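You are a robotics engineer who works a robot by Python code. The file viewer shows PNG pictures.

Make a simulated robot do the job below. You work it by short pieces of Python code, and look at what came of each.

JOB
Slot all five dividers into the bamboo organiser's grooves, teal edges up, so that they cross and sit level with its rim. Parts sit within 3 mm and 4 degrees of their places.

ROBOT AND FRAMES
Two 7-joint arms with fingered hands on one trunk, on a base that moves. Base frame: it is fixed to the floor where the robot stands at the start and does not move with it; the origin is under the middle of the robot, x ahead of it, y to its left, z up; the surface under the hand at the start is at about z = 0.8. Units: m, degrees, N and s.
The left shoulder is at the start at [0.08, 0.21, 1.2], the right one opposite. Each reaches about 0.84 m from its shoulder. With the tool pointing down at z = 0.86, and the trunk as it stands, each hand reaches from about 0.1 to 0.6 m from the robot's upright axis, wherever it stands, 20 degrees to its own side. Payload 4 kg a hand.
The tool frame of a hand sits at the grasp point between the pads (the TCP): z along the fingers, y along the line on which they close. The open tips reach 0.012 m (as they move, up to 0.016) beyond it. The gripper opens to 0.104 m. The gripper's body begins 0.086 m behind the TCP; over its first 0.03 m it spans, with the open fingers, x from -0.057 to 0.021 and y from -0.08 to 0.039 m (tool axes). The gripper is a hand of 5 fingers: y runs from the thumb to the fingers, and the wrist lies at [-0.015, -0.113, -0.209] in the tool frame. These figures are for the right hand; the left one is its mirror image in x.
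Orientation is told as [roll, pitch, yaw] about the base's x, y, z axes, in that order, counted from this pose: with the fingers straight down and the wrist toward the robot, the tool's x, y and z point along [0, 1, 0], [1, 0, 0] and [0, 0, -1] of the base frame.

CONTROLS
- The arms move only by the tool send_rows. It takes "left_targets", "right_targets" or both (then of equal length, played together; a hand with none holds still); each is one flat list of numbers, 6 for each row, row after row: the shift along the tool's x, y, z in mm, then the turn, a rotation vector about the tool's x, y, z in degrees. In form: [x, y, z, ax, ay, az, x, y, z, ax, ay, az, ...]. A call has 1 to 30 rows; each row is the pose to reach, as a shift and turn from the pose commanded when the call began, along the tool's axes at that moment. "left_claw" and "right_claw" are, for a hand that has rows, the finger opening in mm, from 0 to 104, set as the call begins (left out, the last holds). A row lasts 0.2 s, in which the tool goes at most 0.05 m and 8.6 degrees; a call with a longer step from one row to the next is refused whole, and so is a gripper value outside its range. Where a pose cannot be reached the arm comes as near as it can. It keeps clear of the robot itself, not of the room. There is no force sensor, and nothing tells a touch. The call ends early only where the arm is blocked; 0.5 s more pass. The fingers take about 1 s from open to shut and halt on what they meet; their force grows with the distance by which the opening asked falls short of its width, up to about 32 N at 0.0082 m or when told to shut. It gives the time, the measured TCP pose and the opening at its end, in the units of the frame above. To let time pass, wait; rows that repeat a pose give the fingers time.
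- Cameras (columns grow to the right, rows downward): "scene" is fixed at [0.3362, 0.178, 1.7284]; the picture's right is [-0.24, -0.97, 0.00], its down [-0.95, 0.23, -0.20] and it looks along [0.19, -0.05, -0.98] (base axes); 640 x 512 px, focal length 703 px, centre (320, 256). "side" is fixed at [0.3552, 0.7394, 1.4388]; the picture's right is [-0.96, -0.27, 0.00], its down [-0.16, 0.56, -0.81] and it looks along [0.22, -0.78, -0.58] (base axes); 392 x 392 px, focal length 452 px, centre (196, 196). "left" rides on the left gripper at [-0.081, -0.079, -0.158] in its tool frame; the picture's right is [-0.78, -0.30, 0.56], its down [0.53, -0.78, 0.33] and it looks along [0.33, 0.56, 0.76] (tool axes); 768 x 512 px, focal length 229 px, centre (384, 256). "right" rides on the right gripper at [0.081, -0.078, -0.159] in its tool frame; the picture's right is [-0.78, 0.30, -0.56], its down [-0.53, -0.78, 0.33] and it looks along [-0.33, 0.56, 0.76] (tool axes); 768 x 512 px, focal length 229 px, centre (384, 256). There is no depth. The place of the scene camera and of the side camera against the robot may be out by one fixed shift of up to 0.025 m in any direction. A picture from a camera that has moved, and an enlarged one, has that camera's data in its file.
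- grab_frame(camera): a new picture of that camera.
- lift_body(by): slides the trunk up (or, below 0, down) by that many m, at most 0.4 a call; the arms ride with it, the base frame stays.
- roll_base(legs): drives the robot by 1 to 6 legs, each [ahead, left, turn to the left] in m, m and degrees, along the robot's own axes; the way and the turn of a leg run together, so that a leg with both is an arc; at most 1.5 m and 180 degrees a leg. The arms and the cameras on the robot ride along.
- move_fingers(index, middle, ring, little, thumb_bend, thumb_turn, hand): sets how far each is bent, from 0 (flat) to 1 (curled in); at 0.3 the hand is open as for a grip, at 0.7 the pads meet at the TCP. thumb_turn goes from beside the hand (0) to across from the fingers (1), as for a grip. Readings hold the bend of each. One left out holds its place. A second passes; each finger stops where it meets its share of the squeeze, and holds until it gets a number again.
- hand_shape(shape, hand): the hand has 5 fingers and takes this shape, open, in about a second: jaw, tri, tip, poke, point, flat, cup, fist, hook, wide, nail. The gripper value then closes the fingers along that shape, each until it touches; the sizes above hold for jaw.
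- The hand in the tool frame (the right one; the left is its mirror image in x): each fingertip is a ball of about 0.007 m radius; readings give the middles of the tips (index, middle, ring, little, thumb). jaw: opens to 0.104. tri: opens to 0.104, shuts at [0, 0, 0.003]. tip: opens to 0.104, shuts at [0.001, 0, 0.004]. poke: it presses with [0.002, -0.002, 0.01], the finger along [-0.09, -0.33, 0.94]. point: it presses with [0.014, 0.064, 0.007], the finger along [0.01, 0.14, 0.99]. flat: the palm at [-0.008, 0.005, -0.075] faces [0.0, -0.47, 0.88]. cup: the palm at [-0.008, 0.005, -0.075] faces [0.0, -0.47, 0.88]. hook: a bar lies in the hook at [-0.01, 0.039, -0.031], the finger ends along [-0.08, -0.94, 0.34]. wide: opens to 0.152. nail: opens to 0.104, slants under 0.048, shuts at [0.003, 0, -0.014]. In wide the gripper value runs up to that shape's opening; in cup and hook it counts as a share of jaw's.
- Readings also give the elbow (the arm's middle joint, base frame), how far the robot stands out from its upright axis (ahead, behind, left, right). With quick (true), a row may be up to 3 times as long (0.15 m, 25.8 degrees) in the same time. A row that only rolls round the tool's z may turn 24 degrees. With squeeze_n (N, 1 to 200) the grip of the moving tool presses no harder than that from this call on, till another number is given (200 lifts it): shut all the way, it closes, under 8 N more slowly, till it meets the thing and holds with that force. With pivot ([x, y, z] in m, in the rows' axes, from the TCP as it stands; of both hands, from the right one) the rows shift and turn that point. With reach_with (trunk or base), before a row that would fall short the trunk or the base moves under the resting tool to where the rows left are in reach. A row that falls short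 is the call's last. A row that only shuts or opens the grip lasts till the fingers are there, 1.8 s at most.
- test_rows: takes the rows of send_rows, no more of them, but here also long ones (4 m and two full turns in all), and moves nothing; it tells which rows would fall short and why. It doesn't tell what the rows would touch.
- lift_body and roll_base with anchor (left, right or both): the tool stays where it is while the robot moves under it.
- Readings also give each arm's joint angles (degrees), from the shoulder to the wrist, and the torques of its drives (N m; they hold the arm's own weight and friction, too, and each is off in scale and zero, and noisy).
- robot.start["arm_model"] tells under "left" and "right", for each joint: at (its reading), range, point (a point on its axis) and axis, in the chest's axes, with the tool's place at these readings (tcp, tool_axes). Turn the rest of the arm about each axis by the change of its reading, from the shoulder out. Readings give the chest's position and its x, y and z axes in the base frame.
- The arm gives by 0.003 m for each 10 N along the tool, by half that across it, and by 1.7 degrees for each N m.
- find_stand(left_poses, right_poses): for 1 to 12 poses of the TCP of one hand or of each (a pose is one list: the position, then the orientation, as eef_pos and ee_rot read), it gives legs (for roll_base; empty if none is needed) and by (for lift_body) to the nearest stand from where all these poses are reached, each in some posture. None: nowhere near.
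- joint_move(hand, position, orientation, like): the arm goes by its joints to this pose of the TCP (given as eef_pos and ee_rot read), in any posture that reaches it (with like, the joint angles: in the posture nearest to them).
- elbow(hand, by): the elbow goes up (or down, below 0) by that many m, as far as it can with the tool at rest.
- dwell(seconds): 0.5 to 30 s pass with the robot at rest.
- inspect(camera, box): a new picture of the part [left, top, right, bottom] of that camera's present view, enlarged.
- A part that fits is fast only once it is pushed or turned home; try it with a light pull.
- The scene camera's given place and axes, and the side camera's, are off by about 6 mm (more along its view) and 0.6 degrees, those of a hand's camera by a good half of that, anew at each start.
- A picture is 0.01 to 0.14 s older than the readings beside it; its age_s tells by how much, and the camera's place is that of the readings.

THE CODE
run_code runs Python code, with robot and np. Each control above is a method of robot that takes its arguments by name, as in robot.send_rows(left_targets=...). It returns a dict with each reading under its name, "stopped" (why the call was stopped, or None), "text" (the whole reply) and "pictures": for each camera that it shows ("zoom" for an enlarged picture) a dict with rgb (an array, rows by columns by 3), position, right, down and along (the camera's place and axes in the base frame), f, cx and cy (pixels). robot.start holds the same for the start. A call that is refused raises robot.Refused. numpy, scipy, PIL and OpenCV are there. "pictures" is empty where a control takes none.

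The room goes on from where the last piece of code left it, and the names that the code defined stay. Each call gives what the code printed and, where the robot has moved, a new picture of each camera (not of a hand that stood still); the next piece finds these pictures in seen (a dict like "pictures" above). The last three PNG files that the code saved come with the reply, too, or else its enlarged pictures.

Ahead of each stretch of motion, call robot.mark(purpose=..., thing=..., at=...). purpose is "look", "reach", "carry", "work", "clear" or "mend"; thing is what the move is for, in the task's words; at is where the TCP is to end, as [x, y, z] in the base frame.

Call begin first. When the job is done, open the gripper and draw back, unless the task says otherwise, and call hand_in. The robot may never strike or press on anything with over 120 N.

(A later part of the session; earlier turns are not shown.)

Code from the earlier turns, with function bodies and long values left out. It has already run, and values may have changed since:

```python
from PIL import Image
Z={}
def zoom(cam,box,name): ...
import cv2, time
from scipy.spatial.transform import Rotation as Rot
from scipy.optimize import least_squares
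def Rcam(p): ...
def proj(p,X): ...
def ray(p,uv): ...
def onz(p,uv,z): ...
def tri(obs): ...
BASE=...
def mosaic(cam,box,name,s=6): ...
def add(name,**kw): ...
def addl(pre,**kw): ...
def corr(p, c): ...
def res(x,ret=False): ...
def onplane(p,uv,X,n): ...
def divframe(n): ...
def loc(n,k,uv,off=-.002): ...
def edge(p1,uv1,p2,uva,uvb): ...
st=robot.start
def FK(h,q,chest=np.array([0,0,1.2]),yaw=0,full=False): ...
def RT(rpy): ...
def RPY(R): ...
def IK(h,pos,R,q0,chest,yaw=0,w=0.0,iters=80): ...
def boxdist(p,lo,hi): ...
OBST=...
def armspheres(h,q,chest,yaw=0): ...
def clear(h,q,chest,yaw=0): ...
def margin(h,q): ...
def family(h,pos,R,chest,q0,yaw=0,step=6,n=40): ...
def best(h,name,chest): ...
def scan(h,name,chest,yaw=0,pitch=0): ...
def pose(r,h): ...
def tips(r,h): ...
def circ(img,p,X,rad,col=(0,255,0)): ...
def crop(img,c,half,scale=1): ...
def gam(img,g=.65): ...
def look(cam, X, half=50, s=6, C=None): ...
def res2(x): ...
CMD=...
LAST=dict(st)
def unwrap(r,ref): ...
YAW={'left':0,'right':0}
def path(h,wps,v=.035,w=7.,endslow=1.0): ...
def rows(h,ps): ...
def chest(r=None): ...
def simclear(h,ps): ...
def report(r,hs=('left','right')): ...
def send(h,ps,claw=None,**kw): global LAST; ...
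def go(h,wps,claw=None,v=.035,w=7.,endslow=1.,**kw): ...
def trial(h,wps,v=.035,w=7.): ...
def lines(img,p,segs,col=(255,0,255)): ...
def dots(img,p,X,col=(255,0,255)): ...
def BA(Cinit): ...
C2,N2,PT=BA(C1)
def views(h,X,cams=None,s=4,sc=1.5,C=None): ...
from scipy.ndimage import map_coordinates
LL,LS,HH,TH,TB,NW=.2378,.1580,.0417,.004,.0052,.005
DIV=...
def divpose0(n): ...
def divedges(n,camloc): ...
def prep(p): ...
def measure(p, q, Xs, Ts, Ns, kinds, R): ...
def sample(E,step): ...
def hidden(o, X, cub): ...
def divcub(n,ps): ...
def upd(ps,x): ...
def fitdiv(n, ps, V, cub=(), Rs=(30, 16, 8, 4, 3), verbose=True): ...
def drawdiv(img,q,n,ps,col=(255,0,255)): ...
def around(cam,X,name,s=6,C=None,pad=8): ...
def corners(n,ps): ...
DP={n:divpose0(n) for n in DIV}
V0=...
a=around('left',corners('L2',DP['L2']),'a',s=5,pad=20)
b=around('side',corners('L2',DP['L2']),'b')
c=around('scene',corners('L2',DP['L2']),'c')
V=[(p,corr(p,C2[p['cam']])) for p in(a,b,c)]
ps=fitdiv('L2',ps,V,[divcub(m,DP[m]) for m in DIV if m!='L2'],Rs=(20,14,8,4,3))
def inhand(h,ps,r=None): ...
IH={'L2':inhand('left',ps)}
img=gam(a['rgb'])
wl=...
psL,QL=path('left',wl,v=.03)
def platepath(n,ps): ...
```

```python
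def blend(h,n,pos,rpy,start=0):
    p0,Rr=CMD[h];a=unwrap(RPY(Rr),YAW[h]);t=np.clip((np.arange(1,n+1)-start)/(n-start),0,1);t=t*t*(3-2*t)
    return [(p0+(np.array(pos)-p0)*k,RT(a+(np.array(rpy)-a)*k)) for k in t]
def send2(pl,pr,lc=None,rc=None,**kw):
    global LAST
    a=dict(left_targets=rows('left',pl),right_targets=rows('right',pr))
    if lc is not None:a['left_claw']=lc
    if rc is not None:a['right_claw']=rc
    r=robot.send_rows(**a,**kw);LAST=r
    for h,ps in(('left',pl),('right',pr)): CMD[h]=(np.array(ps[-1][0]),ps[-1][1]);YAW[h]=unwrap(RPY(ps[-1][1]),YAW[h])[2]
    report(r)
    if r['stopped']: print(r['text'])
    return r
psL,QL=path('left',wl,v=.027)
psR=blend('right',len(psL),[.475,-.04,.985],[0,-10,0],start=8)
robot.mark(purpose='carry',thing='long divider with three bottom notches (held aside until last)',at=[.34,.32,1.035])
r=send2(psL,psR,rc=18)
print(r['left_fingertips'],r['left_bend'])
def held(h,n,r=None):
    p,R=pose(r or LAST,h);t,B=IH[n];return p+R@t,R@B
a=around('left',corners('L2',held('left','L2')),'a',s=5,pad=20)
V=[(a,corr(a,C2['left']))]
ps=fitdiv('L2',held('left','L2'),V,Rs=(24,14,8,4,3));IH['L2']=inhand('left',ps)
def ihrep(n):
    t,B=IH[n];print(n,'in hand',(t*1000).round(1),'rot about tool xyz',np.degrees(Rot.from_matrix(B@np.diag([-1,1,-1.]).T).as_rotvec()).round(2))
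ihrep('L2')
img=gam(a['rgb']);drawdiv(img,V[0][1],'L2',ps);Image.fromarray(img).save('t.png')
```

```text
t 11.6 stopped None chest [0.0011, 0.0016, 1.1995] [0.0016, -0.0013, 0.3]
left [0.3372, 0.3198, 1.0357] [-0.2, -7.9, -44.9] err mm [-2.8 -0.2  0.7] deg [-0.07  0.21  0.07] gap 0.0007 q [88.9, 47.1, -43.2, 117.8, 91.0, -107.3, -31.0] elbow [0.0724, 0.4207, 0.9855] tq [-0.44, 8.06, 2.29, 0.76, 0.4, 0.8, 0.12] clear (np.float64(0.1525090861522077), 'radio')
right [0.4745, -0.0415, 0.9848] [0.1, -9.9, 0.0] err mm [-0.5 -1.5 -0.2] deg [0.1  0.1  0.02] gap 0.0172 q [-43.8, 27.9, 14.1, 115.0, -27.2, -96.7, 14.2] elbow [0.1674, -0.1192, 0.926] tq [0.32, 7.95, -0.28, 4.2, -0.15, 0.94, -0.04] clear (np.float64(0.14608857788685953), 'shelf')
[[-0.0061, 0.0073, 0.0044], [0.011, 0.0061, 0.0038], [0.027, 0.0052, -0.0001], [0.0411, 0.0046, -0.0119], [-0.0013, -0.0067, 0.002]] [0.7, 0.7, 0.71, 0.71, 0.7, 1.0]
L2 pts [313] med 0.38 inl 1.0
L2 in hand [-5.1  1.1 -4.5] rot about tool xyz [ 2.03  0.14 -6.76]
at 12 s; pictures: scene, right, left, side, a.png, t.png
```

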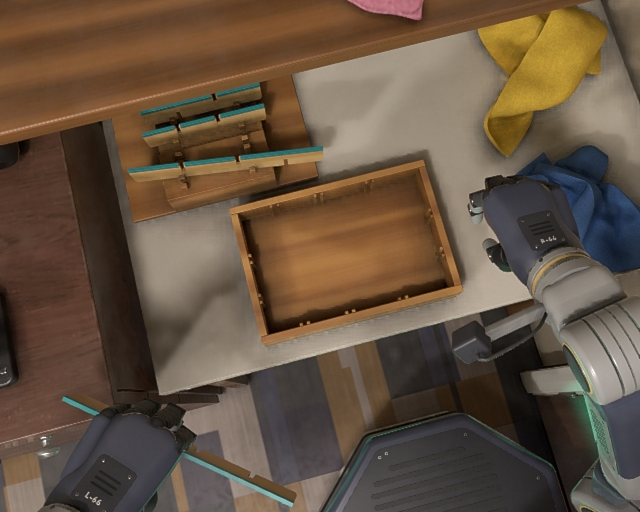

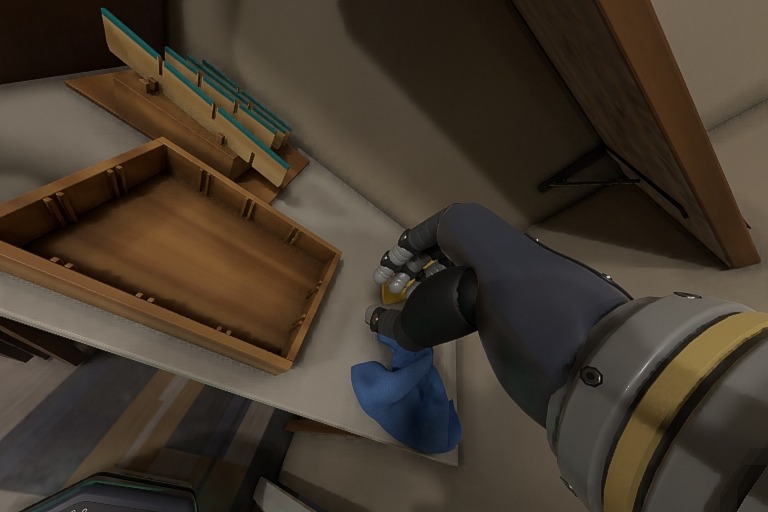

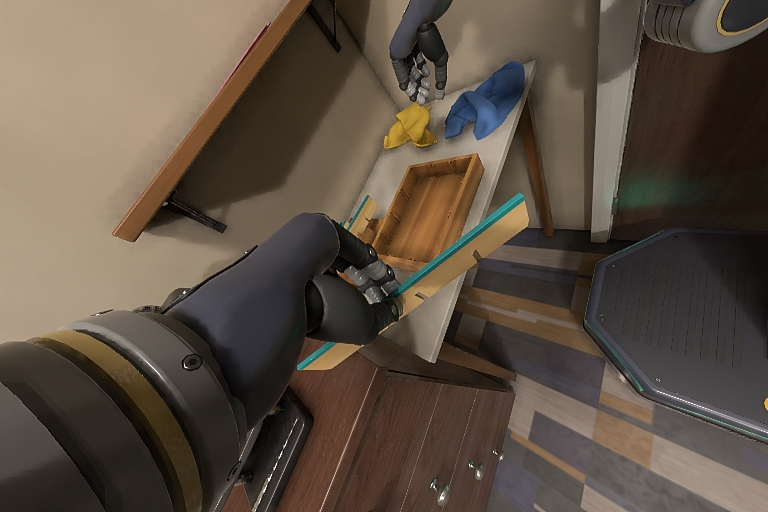

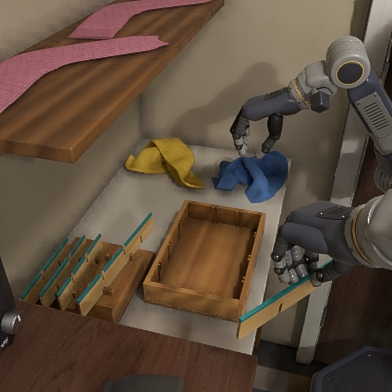

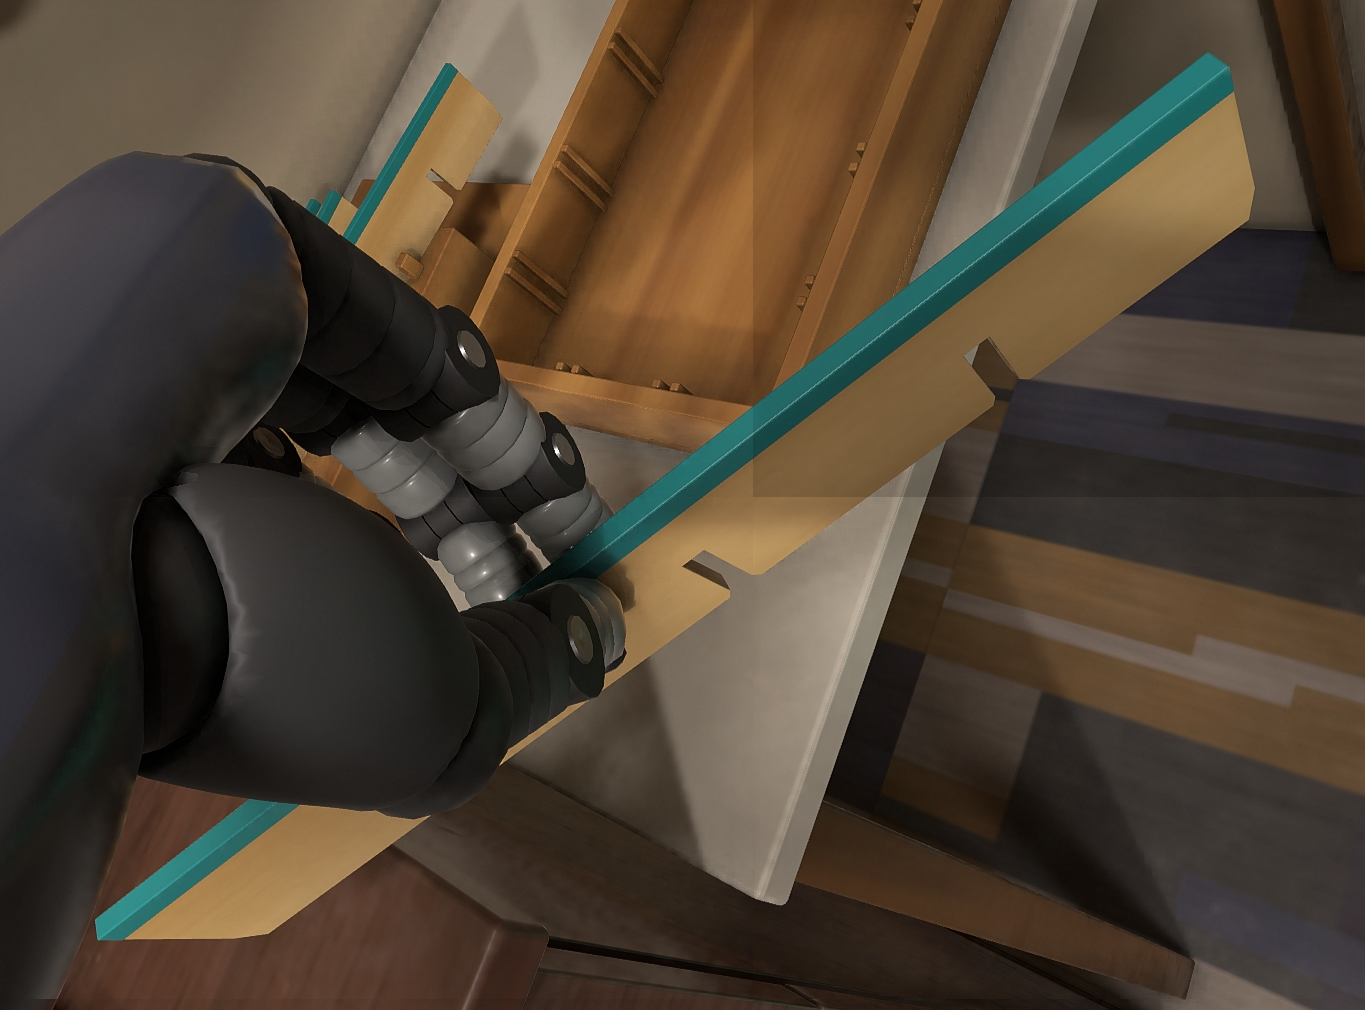

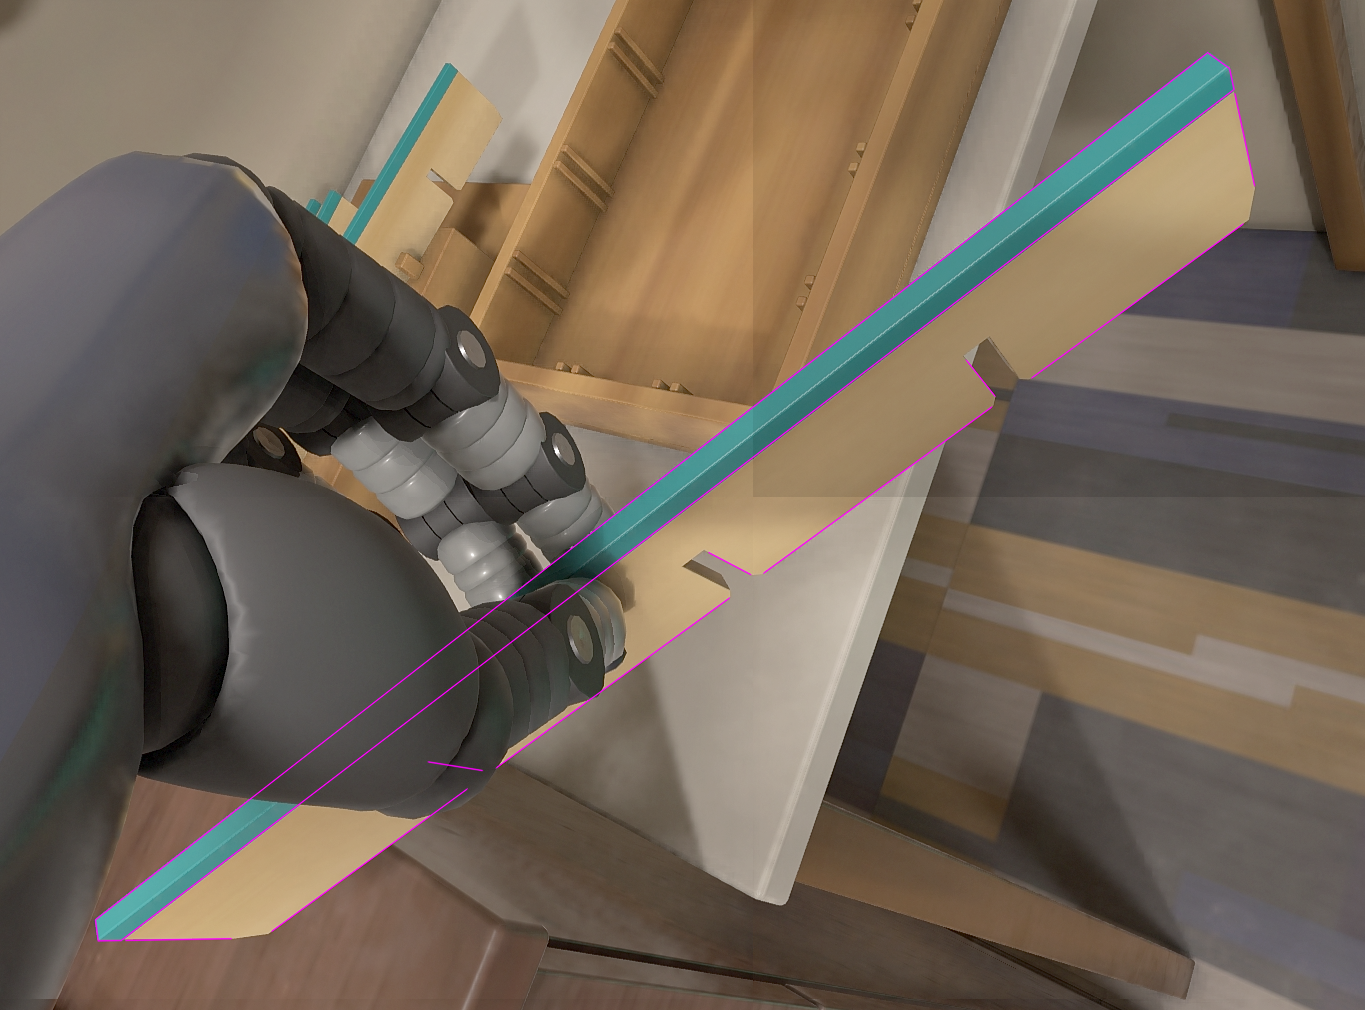

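```python
L_=corr(seen['left'],C2['left']);D_=corr(seen['side'],C2['side']);S_=corr(seen['scene'],C2['scene'])
print('left leg foot',onz(L_,(514,376),0),'dresser foot',onz(L_,(514,393),0),'right leg',onz(L_,(548,235),0))
for z in(.2,.25): print('base',z,[onz(L_,uv,z).round(3).tolist() for uv in[(668,229),(597,262),(584,325),(645,397),(765,440)]])
print('tray',[onz(L_,uv,.95).round(3).tolist() for uv in[(290,390),(310,415)]],onz(S_,(18,383),.95),onz(S_,(5,295),.95))
print('knobs',onz(L_,(440,492),.7))
m=around('right',np.array([PT[k] for k in['FL','FR','NR','NL','L1l','S3r']]),'R1all',s=4);Z['R1all']['pid']='R1'
img=gam(m['rgb'],.7);dots(img,corr(m,C2['right']),np.array(list(PT.values())));Image.fromarray(img).save('R1all.png')
```

```text
left leg foot [0.43150587 0.348503   0.        ] dresser foot [0.41660061 0.40945274 0.        ] right leg [ 0.44562613 -0.32417927 -0.        ]
base 0.2 [[0.101, -0.26, 0.2], [0.247, -0.119, 0.2], [0.246, 0.108, 0.2], [0.101, 0.254, 0.2], [-0.069, 0.25, 0.2]]
base 0.25 [[0.107, -0.23, 0.25], [0.245, -0.096, 0.25], [0.245, 0.119, 0.25], [0.107, 0.258, 0.25], [-0.055, 0.254, 0.25]]
tray [[0.52, 0.487, 0.95], [0.459, 0.486, 0.95]] [0.44499656 0.48419524 0.95      ] [0.54264682 0.48199567 0.95      ]
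knobs [0.35972333 0.55810464 0.7       ]
at 12 s; pictures: R1all.png
```

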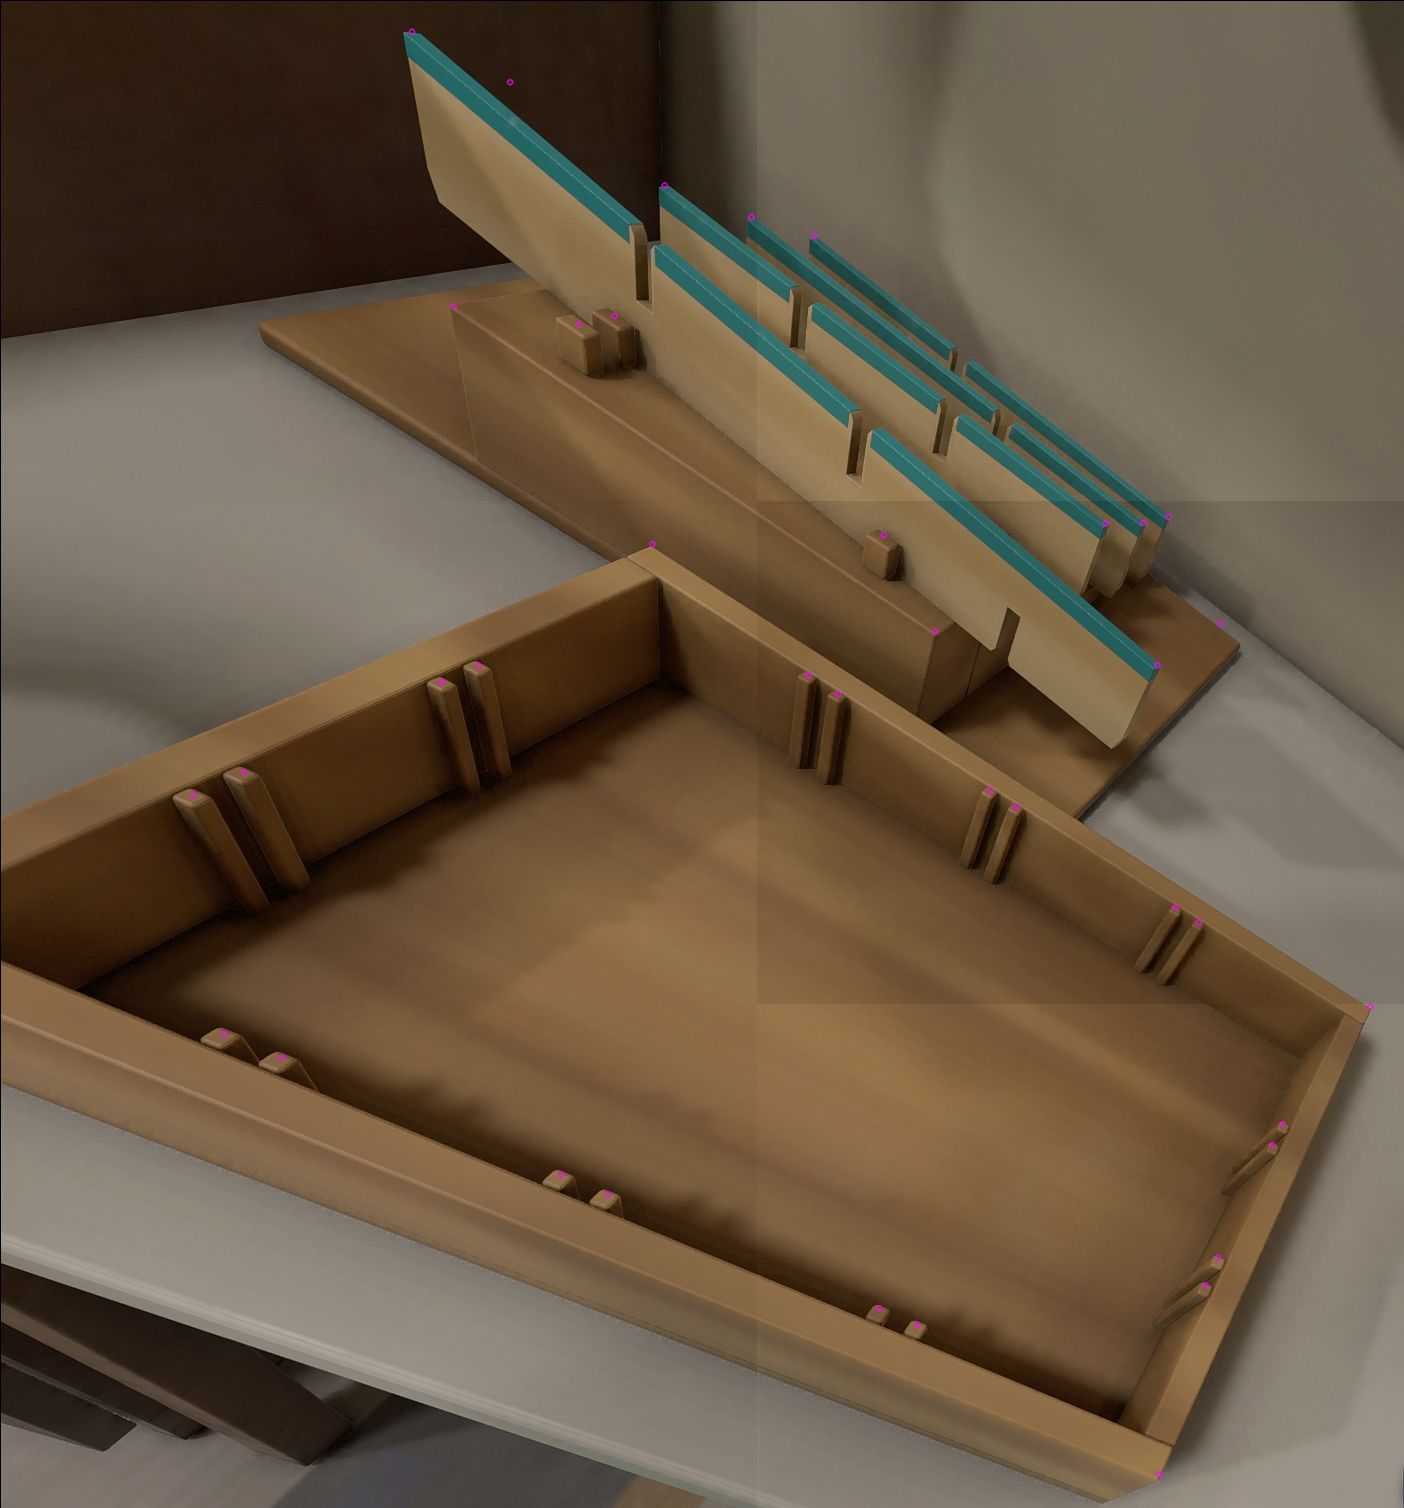

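```python
robot.mark(purpose='reach',thing='short divider with two top notches',at=[.720,.232,.873])
r=robot.roll_base(legs=[[.12,.14,0]]);LAST=r
def resync(r):
    for h in('left','right'): CMD[h]=pose(r,h)
resync(r);report(r)
```

```text
t 13.6 stopped None chest [0.1201, 0.1453, 1.1982] [0.1166, 0.1433, -0.2]
left [0.4562, 0.461, 1.0379] [0.0, -8.0, -45.3] err mm [0. 0. 0.] deg [0. 0. 0.] gap 0.0016 q [88.8, 47.1, -43.1, 117.6, 91.2, -107.2, -31.2] elbow [0.1887, 0.564, 0.9834] tq [0.65, 8.51, 2.31, -0.08, -0.06, 0.28, 0.15] clear (np.float64(0.013077426351268722), 'radio')
right [0.5924, 0.1011, 0.9857] [0.1, -9.8, -0.1] err mm [0. 0. 0.] deg [0. 0. 0.] gap 0.0172 q [-43.8, 28.0, 14.0, 114.9, -27.3, -96.8, 14.2] elbow [0.2831, 0.0234, 0.9292] tq [-0.08, 8.25, -0.44, 4.37, -0.28, 0.86, -0.01] clear (np.float64(0.07879238357591131), 'shelf')
at 14 s; pictures: scene, right, left, side
```

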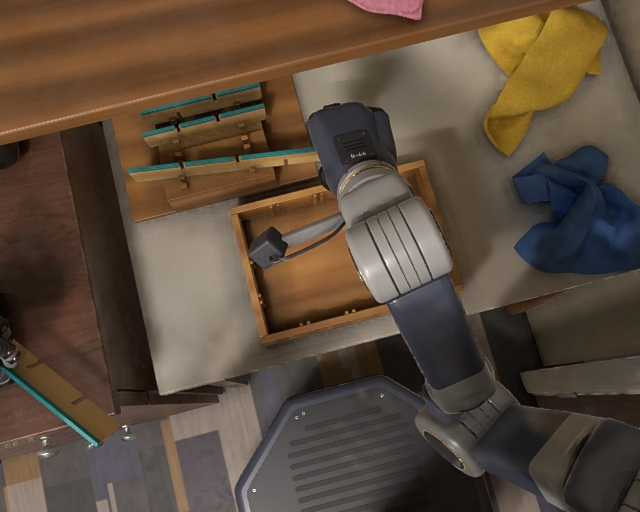

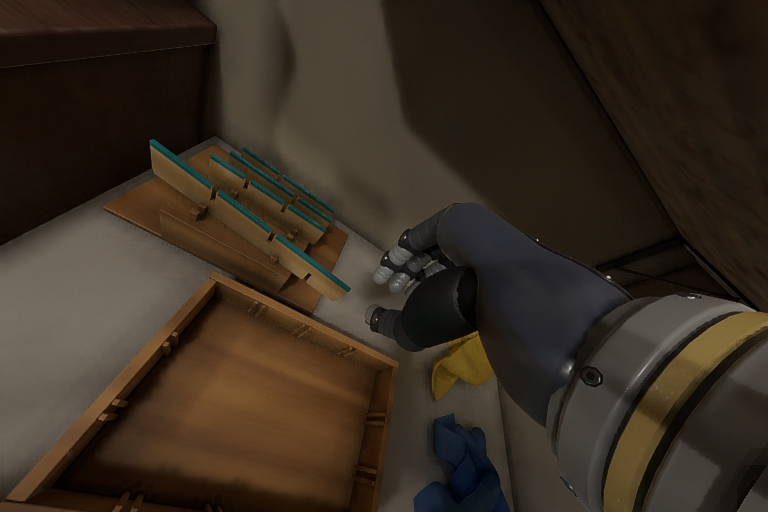

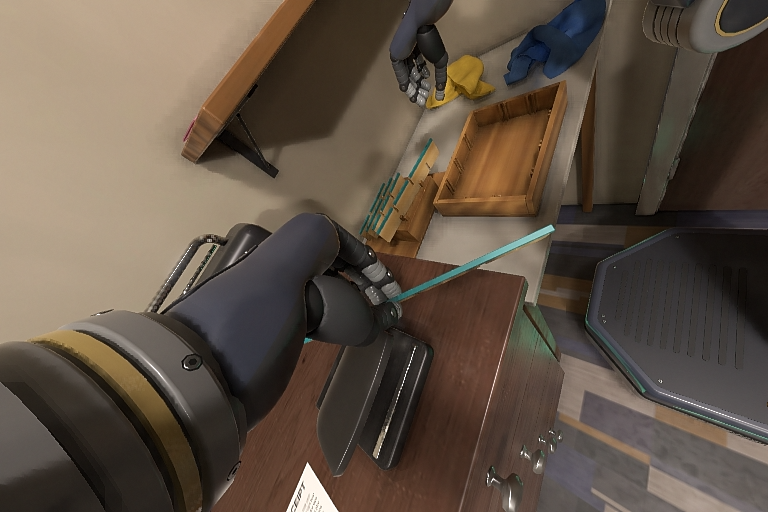

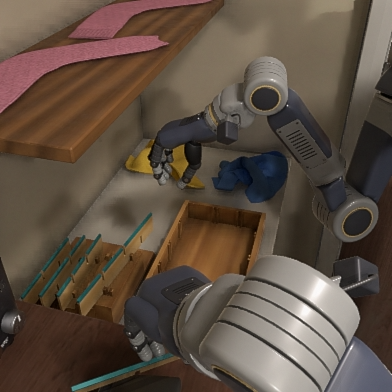

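```python
print(r['left_fingertips'],r['left_bend'])
a=mosaic('left',[280,200,570,490],'a',s=4)
b=mosaic('side',[50,290,220,392],'b',s=6)
c=mosaic('scene',[0,270,130,460],'c',s=5)
```

```text
[[-0.0052, 0.0044, 0.003], [0.01, 0.008, 0.0036], [0.0268, 0.0075, -0.0004], [0.0411, 0.0046, -0.0119], [0.0011, -0.0091, 0.0027]] [0.71, 0.7, 0.7, 0.71, 0.69, 1.0]
at 14 s; pictures: a.png, b.png, c.png
```

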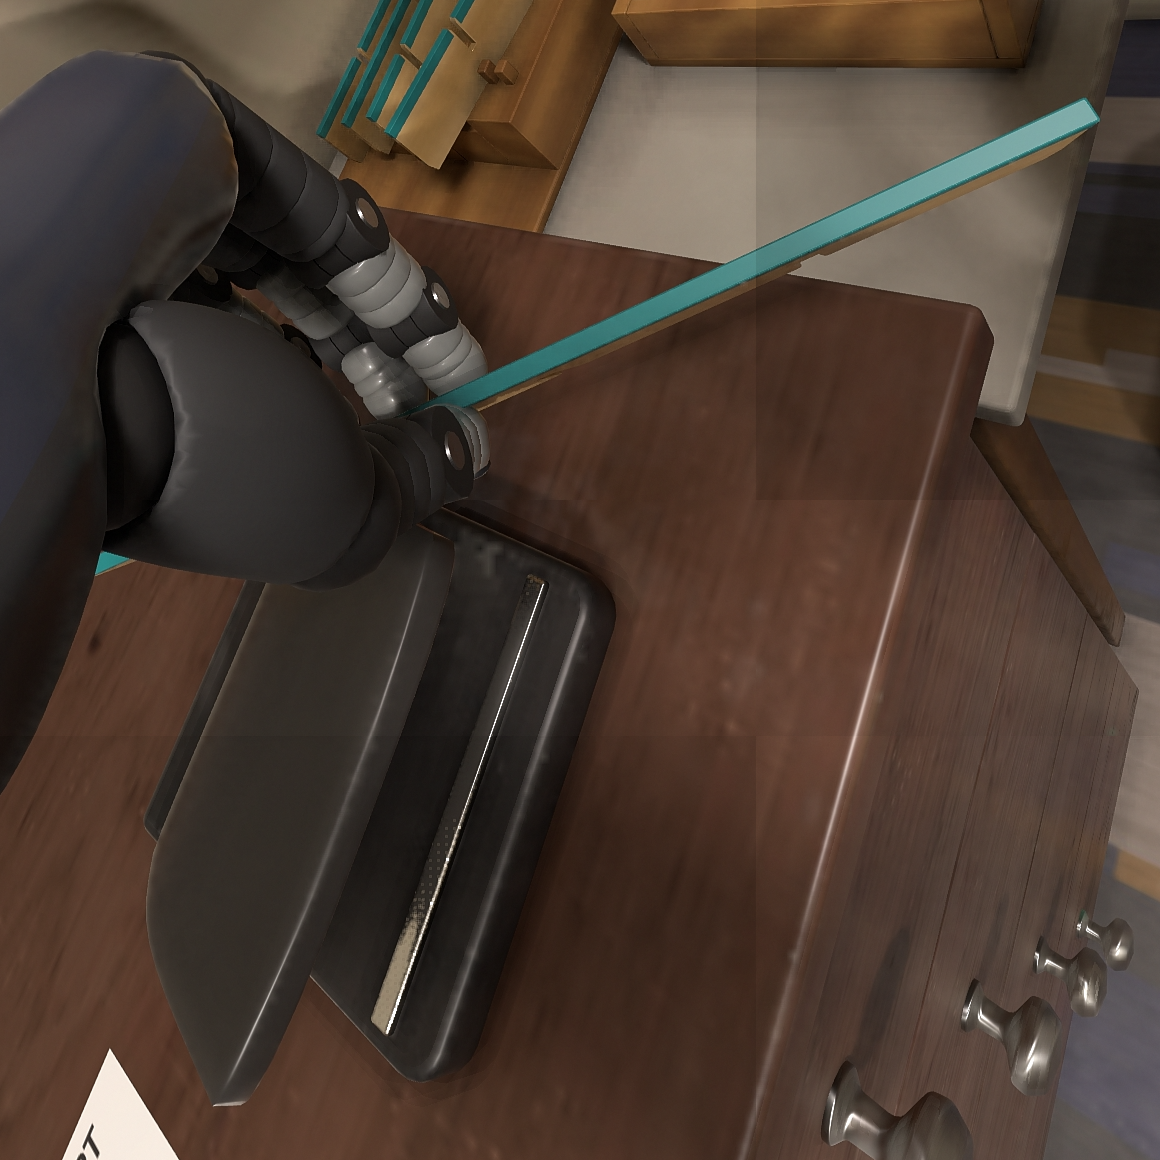

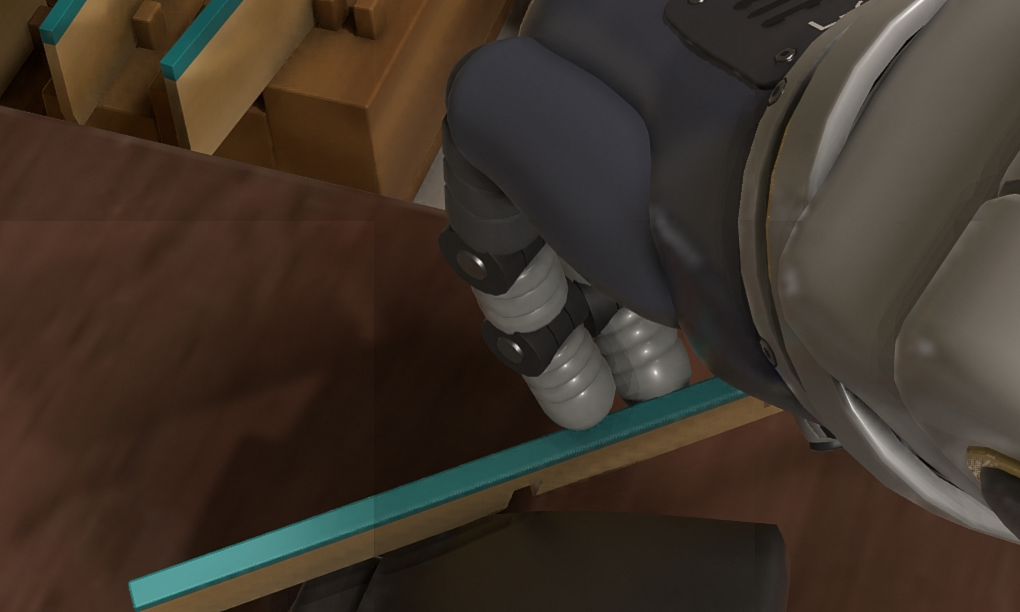

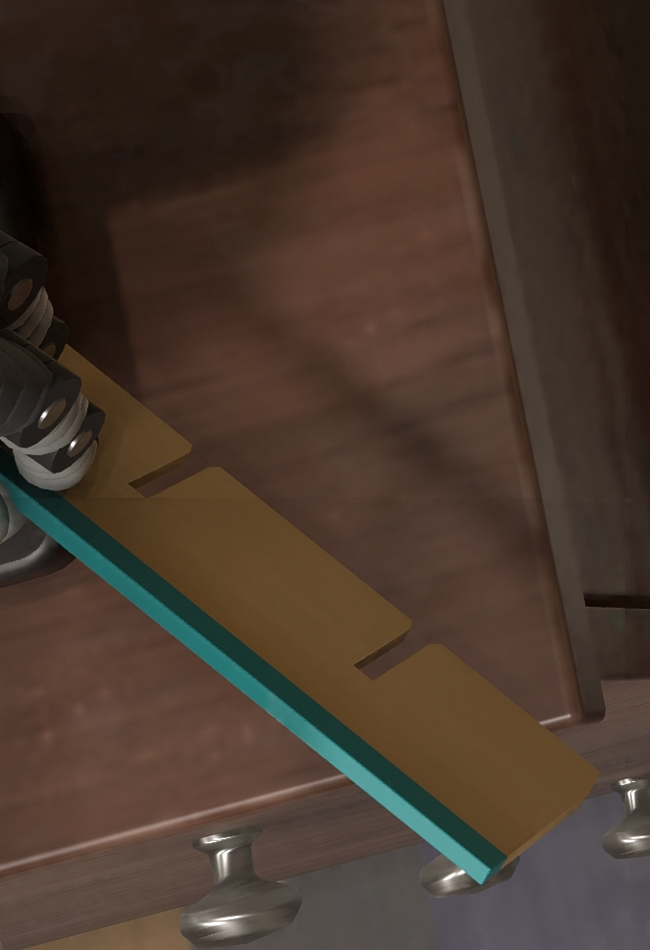

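```python
robot.mark(purpose='mend',thing='held long divider, off the hole punch',at=[.458,.45,1.085])
r=go('left',[([.459,.452,1.085],[0,-8,-45.3])],v=.018)
print(r['left_fingertips'],r['left_bend'])
a=around('left',corners('L2',held('left','L2')),'a',s=5,pad=25)
V=[(a,corr(a,C2['left']))]
ps=fitdiv('L2',held('left','L2'),V,Rs=(40,24,14,8,4,3));IH['L2']=inhand('left',ps);ihrep('L2')
img=gam(a['rgb']);drawdiv(img,V[0][1],'L2',ps);Image.fromarray(img).save('a.png')
g=robot.grab_frame(camera='scene')['pictures']['scene']['rgb'];g0=st['pictures']['scene']['rgb']
Image.fromarray(cv2.resize(gam(np.hstack([g0[260:420,:70],g[260:420,:70]])),None,fx=5,fy=5,interpolation=cv2.INTER_CUBIC)).save('t.png')
```

```text
t 15.0 stopped None chest [0.1197, 0.1455, 1.1984] [0.1167, 0.1434, -0.2]
left [0.459, 0.4533, 1.084] [0.0, -8.0, -45.3] err mm [ 0.   1.3 -1. ] deg [0. 0. 0.] gap 0.0012 q [86.4, 58.2, -40.6, 116.8, 99.4, -104.6, -22.4] elbow [0.202, 0.599, 1.0304] tq [-0.04, 9.1, 3.07, -0.37, 0.38, 0.75, 0.12] clear (np.float64(0.04455629412992211), 'radio')
[[-0.0064, 0.0068, 0.0046], [0.0118, 0.0065, 0.0035], [0.0266, 0.0062, 0.0003], [0.0411, 0.0046, -0.0119], [0.0, -0.0058, 0.0017]] [0.7, 0.7, 0.71, 0.71, 0.7, 1.0]
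L2 pts [301] med 0.35 inl 0.99
L2 in hand [-4.9  1.2 -3.7] rot about tool xyz [ 3.44  0.51 -5.03]
at 15 s; pictures: scene, left, side, a.png, t.png
```

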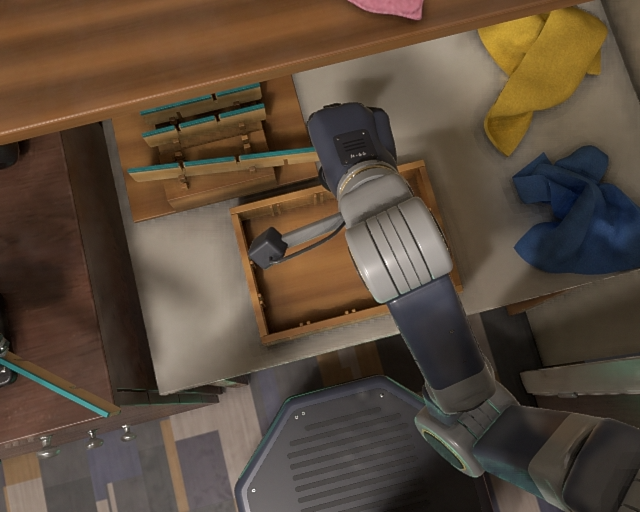

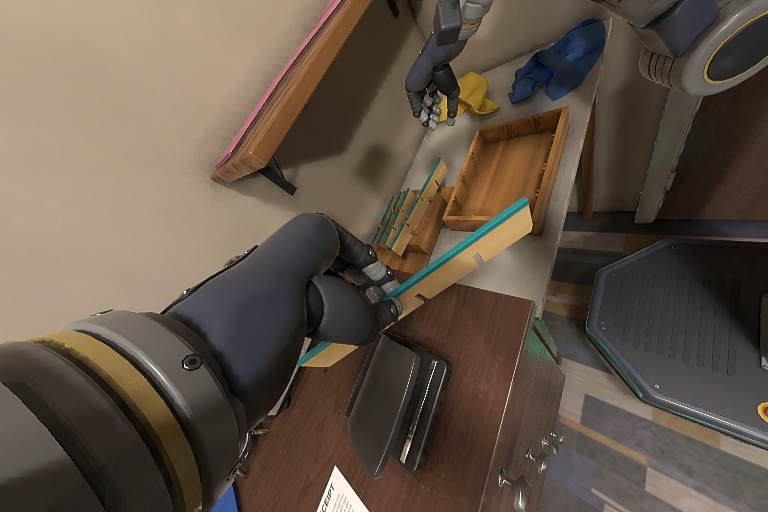

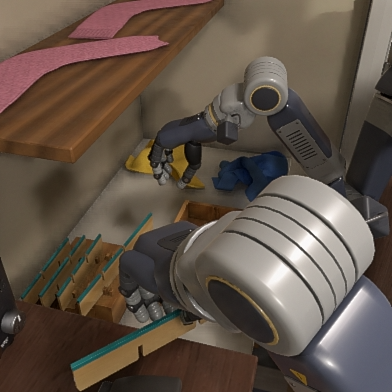

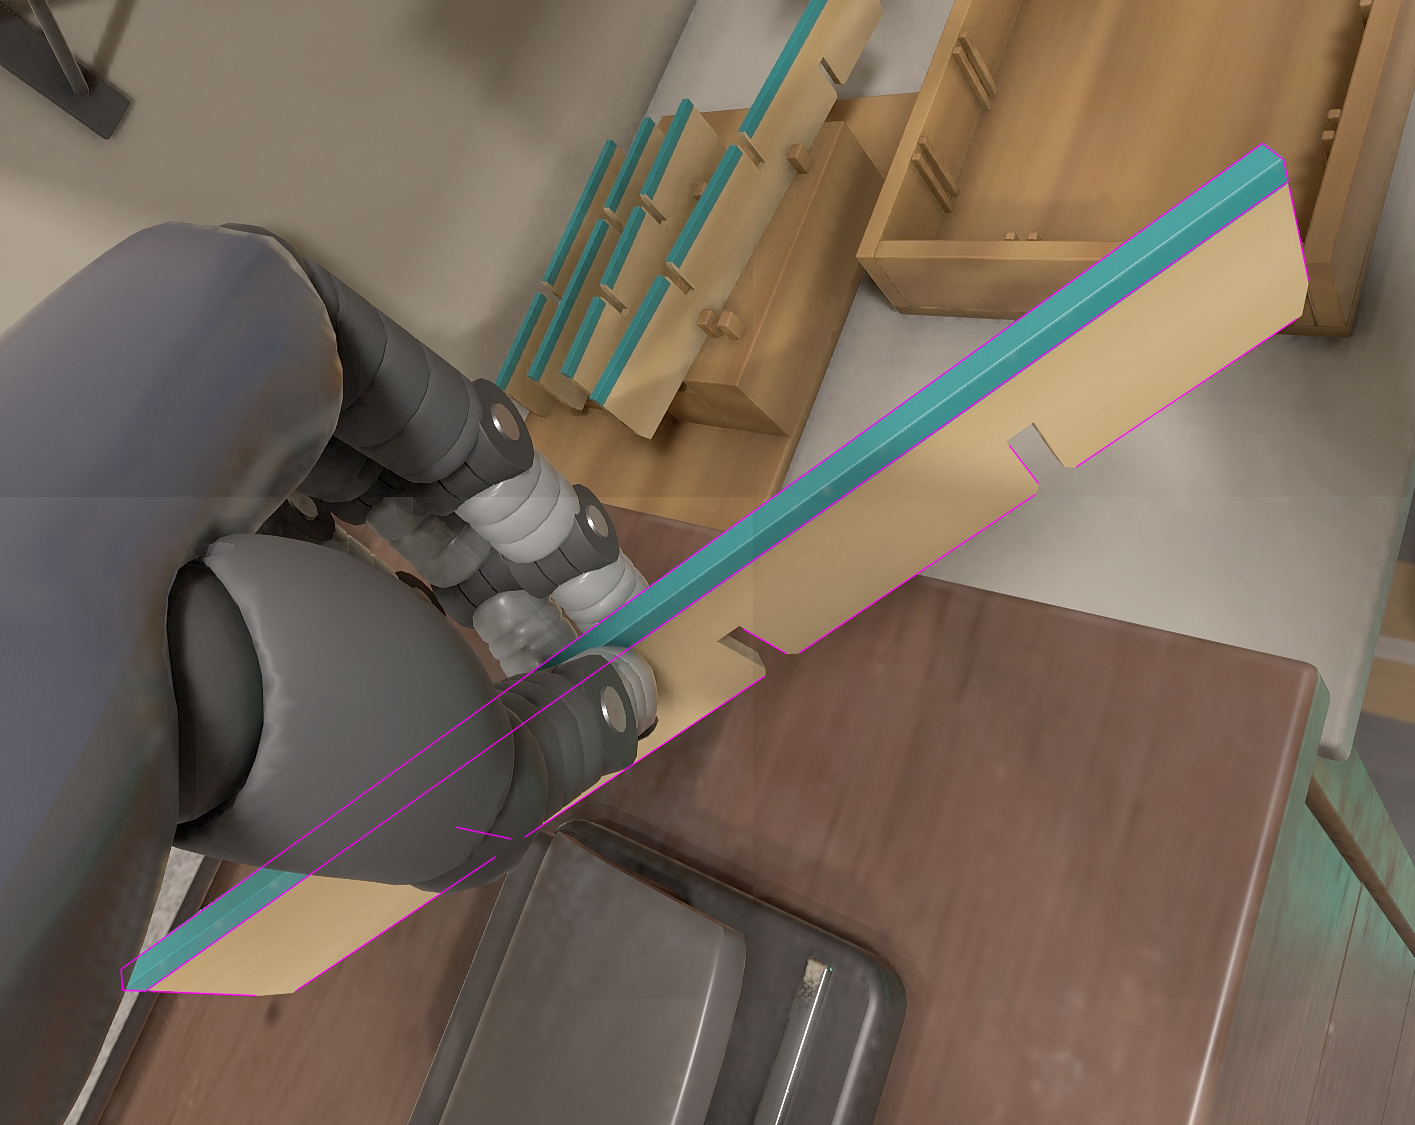

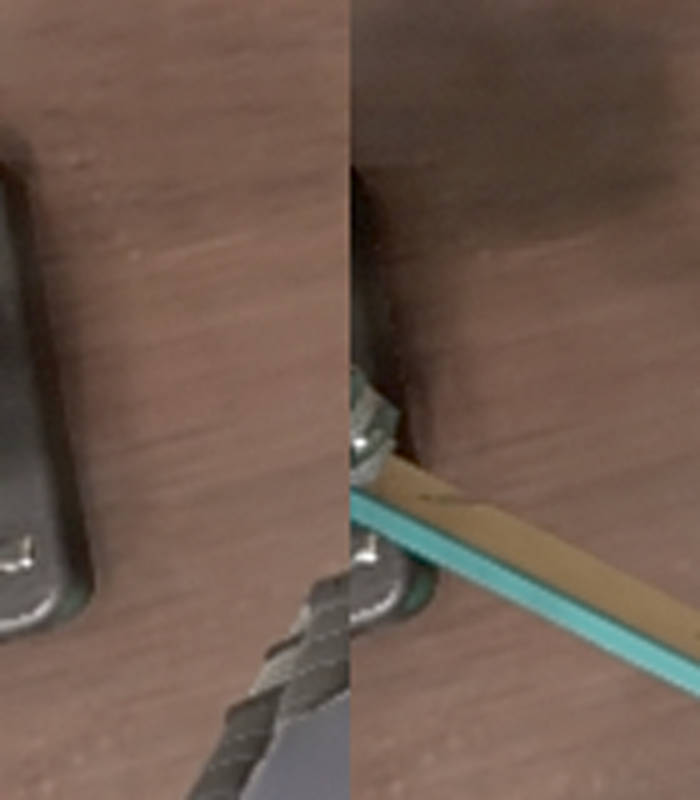

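```python
OBST['radio']=([.62,.44,.94],[.8,.7,1.12]);OBST['punch']=([.44,.48,.94],[.56,.62,1.02])
wps=[([.69,.225,.945],[0,-9,4]),([.7205,.251,.898],[0,-2.5,6])]
ps,Q=trial('right',wps,v=.03);print(Q.round(3))
```

```text
10 rows
[(76, 'shelf', 19, np.float64(0.0)), (66, 'shelf', 22, np.float64(0.0)), (58, 'shelf', 25, np.float64(0.0)), (50, 'shelf', 28, np.float64(0.0)), (44, 'shelf', 32, np.float64(0.0)), (38, 'shelf', 37, np.float64(0.0)), (32, 'shelf', 41, np.float64(0.0)), (33, 'shelf', 43, np.float64(0.0)), (38, 'shelf', 44, np.float64(0.0)), (41, 'shelf', 45, np.float64(0.0))] [-45.  51.  20.  58. -31. -70.  22.]
every row is in reach
right fingertips at the last pose, as now bent (base frame): [[0.735, 0.259, 0.896], [0.737, 0.242, 0.896], [0.74, 0.226, 0.9], [0.743, 0.21, 0.912], [0.703, 0.249, 0.895]]
[[ 0.597  0.108  0.985  0.093 -9.799  0.066]
 [ 0.612  0.128  0.983  0.074 -9.78   0.582]
 [ 0.629  0.152  0.979  0.051 -9.722  1.238]
 [ 0.647  0.175  0.972  0.03  -9.614  1.945]
 [ 0.664  0.197  0.963  0.012 -9.436  2.722]
 [ 0.683  0.218  0.951  0.001 -9.156  3.602]
 [ 0.7    0.235  0.934  0.    -8.042  4.595]
 [ 0.712  0.245  0.915  0.    -5.224  5.379]
 [ 0.719  0.25   0.902  0.    -3.187  5.843]
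 [ 0.72   0.251  0.898  0.    -2.5    6.   ]]
at 15 s; pictures: scene, side
```

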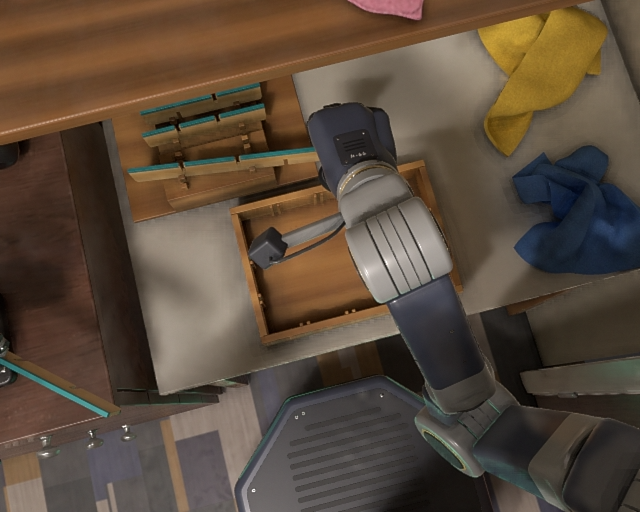

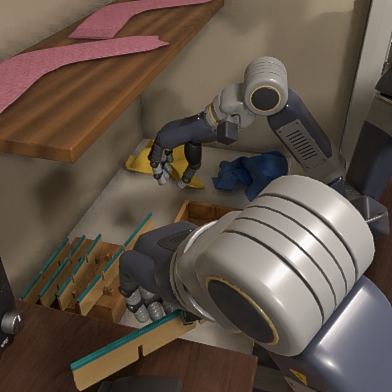

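```python
robot.mark(purpose='reach',thing='short divider with two top notches',at=[.720,.251,.872])
r=go('right',wps,v=.03)
def tipcheck(h,n,name='t'):
    a=around(h,np.r_[corners(n,DP[n]),tips(LAST,h)],'a',s=5,pad=14);q=corr(a,C2[h])
    ps=fitdiv(n,DP[n],[(a,q)],[divcub(m,DP[m]) for m in DP if m!=n and m not in IH],Rs=(16,8,4,3))
    print('seen minus map',((ps[0]-DP[n][0])*1000).round(1),np.degrees(Rot.from_matrix(ps[1]@DP[n][1].T).as_rotvec()).round(2))
    img=gam(a['rgb']);drawdiv(img,q,n,ps);circ(img,q,tips(LAST,h),.007);Image.fromarray(img).save('a.png');return ps
ps=tipcheck('right','S1')
p=look('left',CMD['right'][0],C=C2,s=6);img=gam(p['rgb']);q=corr(p,C2['left']);circ(img,q,tips(r,'right'),.007);drawdiv(img,q,'S1',DP['S1']);Image.fromarray(cv2.resize(img,None,fx=1.6,fy=1.6,interpolation=cv2.INTER_CUBIC)).save('t.png')
```

```text
t 17.4 stopped None chest [0.1203, 0.1457, 1.2001] [0.1167, 0.1433, -0.2]
right [0.7195, 0.2507, 0.9008] [-0.2, -2.7, 6.0] err mm [-1.  -0.3  2.8] deg [-0.18 -0.22 -0.01] gap 0.0172 q [-41.6, 49.9, 11.4, 59.2, -25.8, -71.9, 25.1] elbow [0.354, 0.0789, 0.9928] tq [0.09, 13.73, -0.52, 6.36, -0.28, 0.89, -0.03] clear (np.float64(0.03726297527489827), 'shelf')
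S1 pts [131] med 0.64 inl 0.97
seen minus map [1.1 1.1 0.9] [0.12 1.01 0.02]
at 17 s; pictures: scene, right, side, a.png, t.png
```

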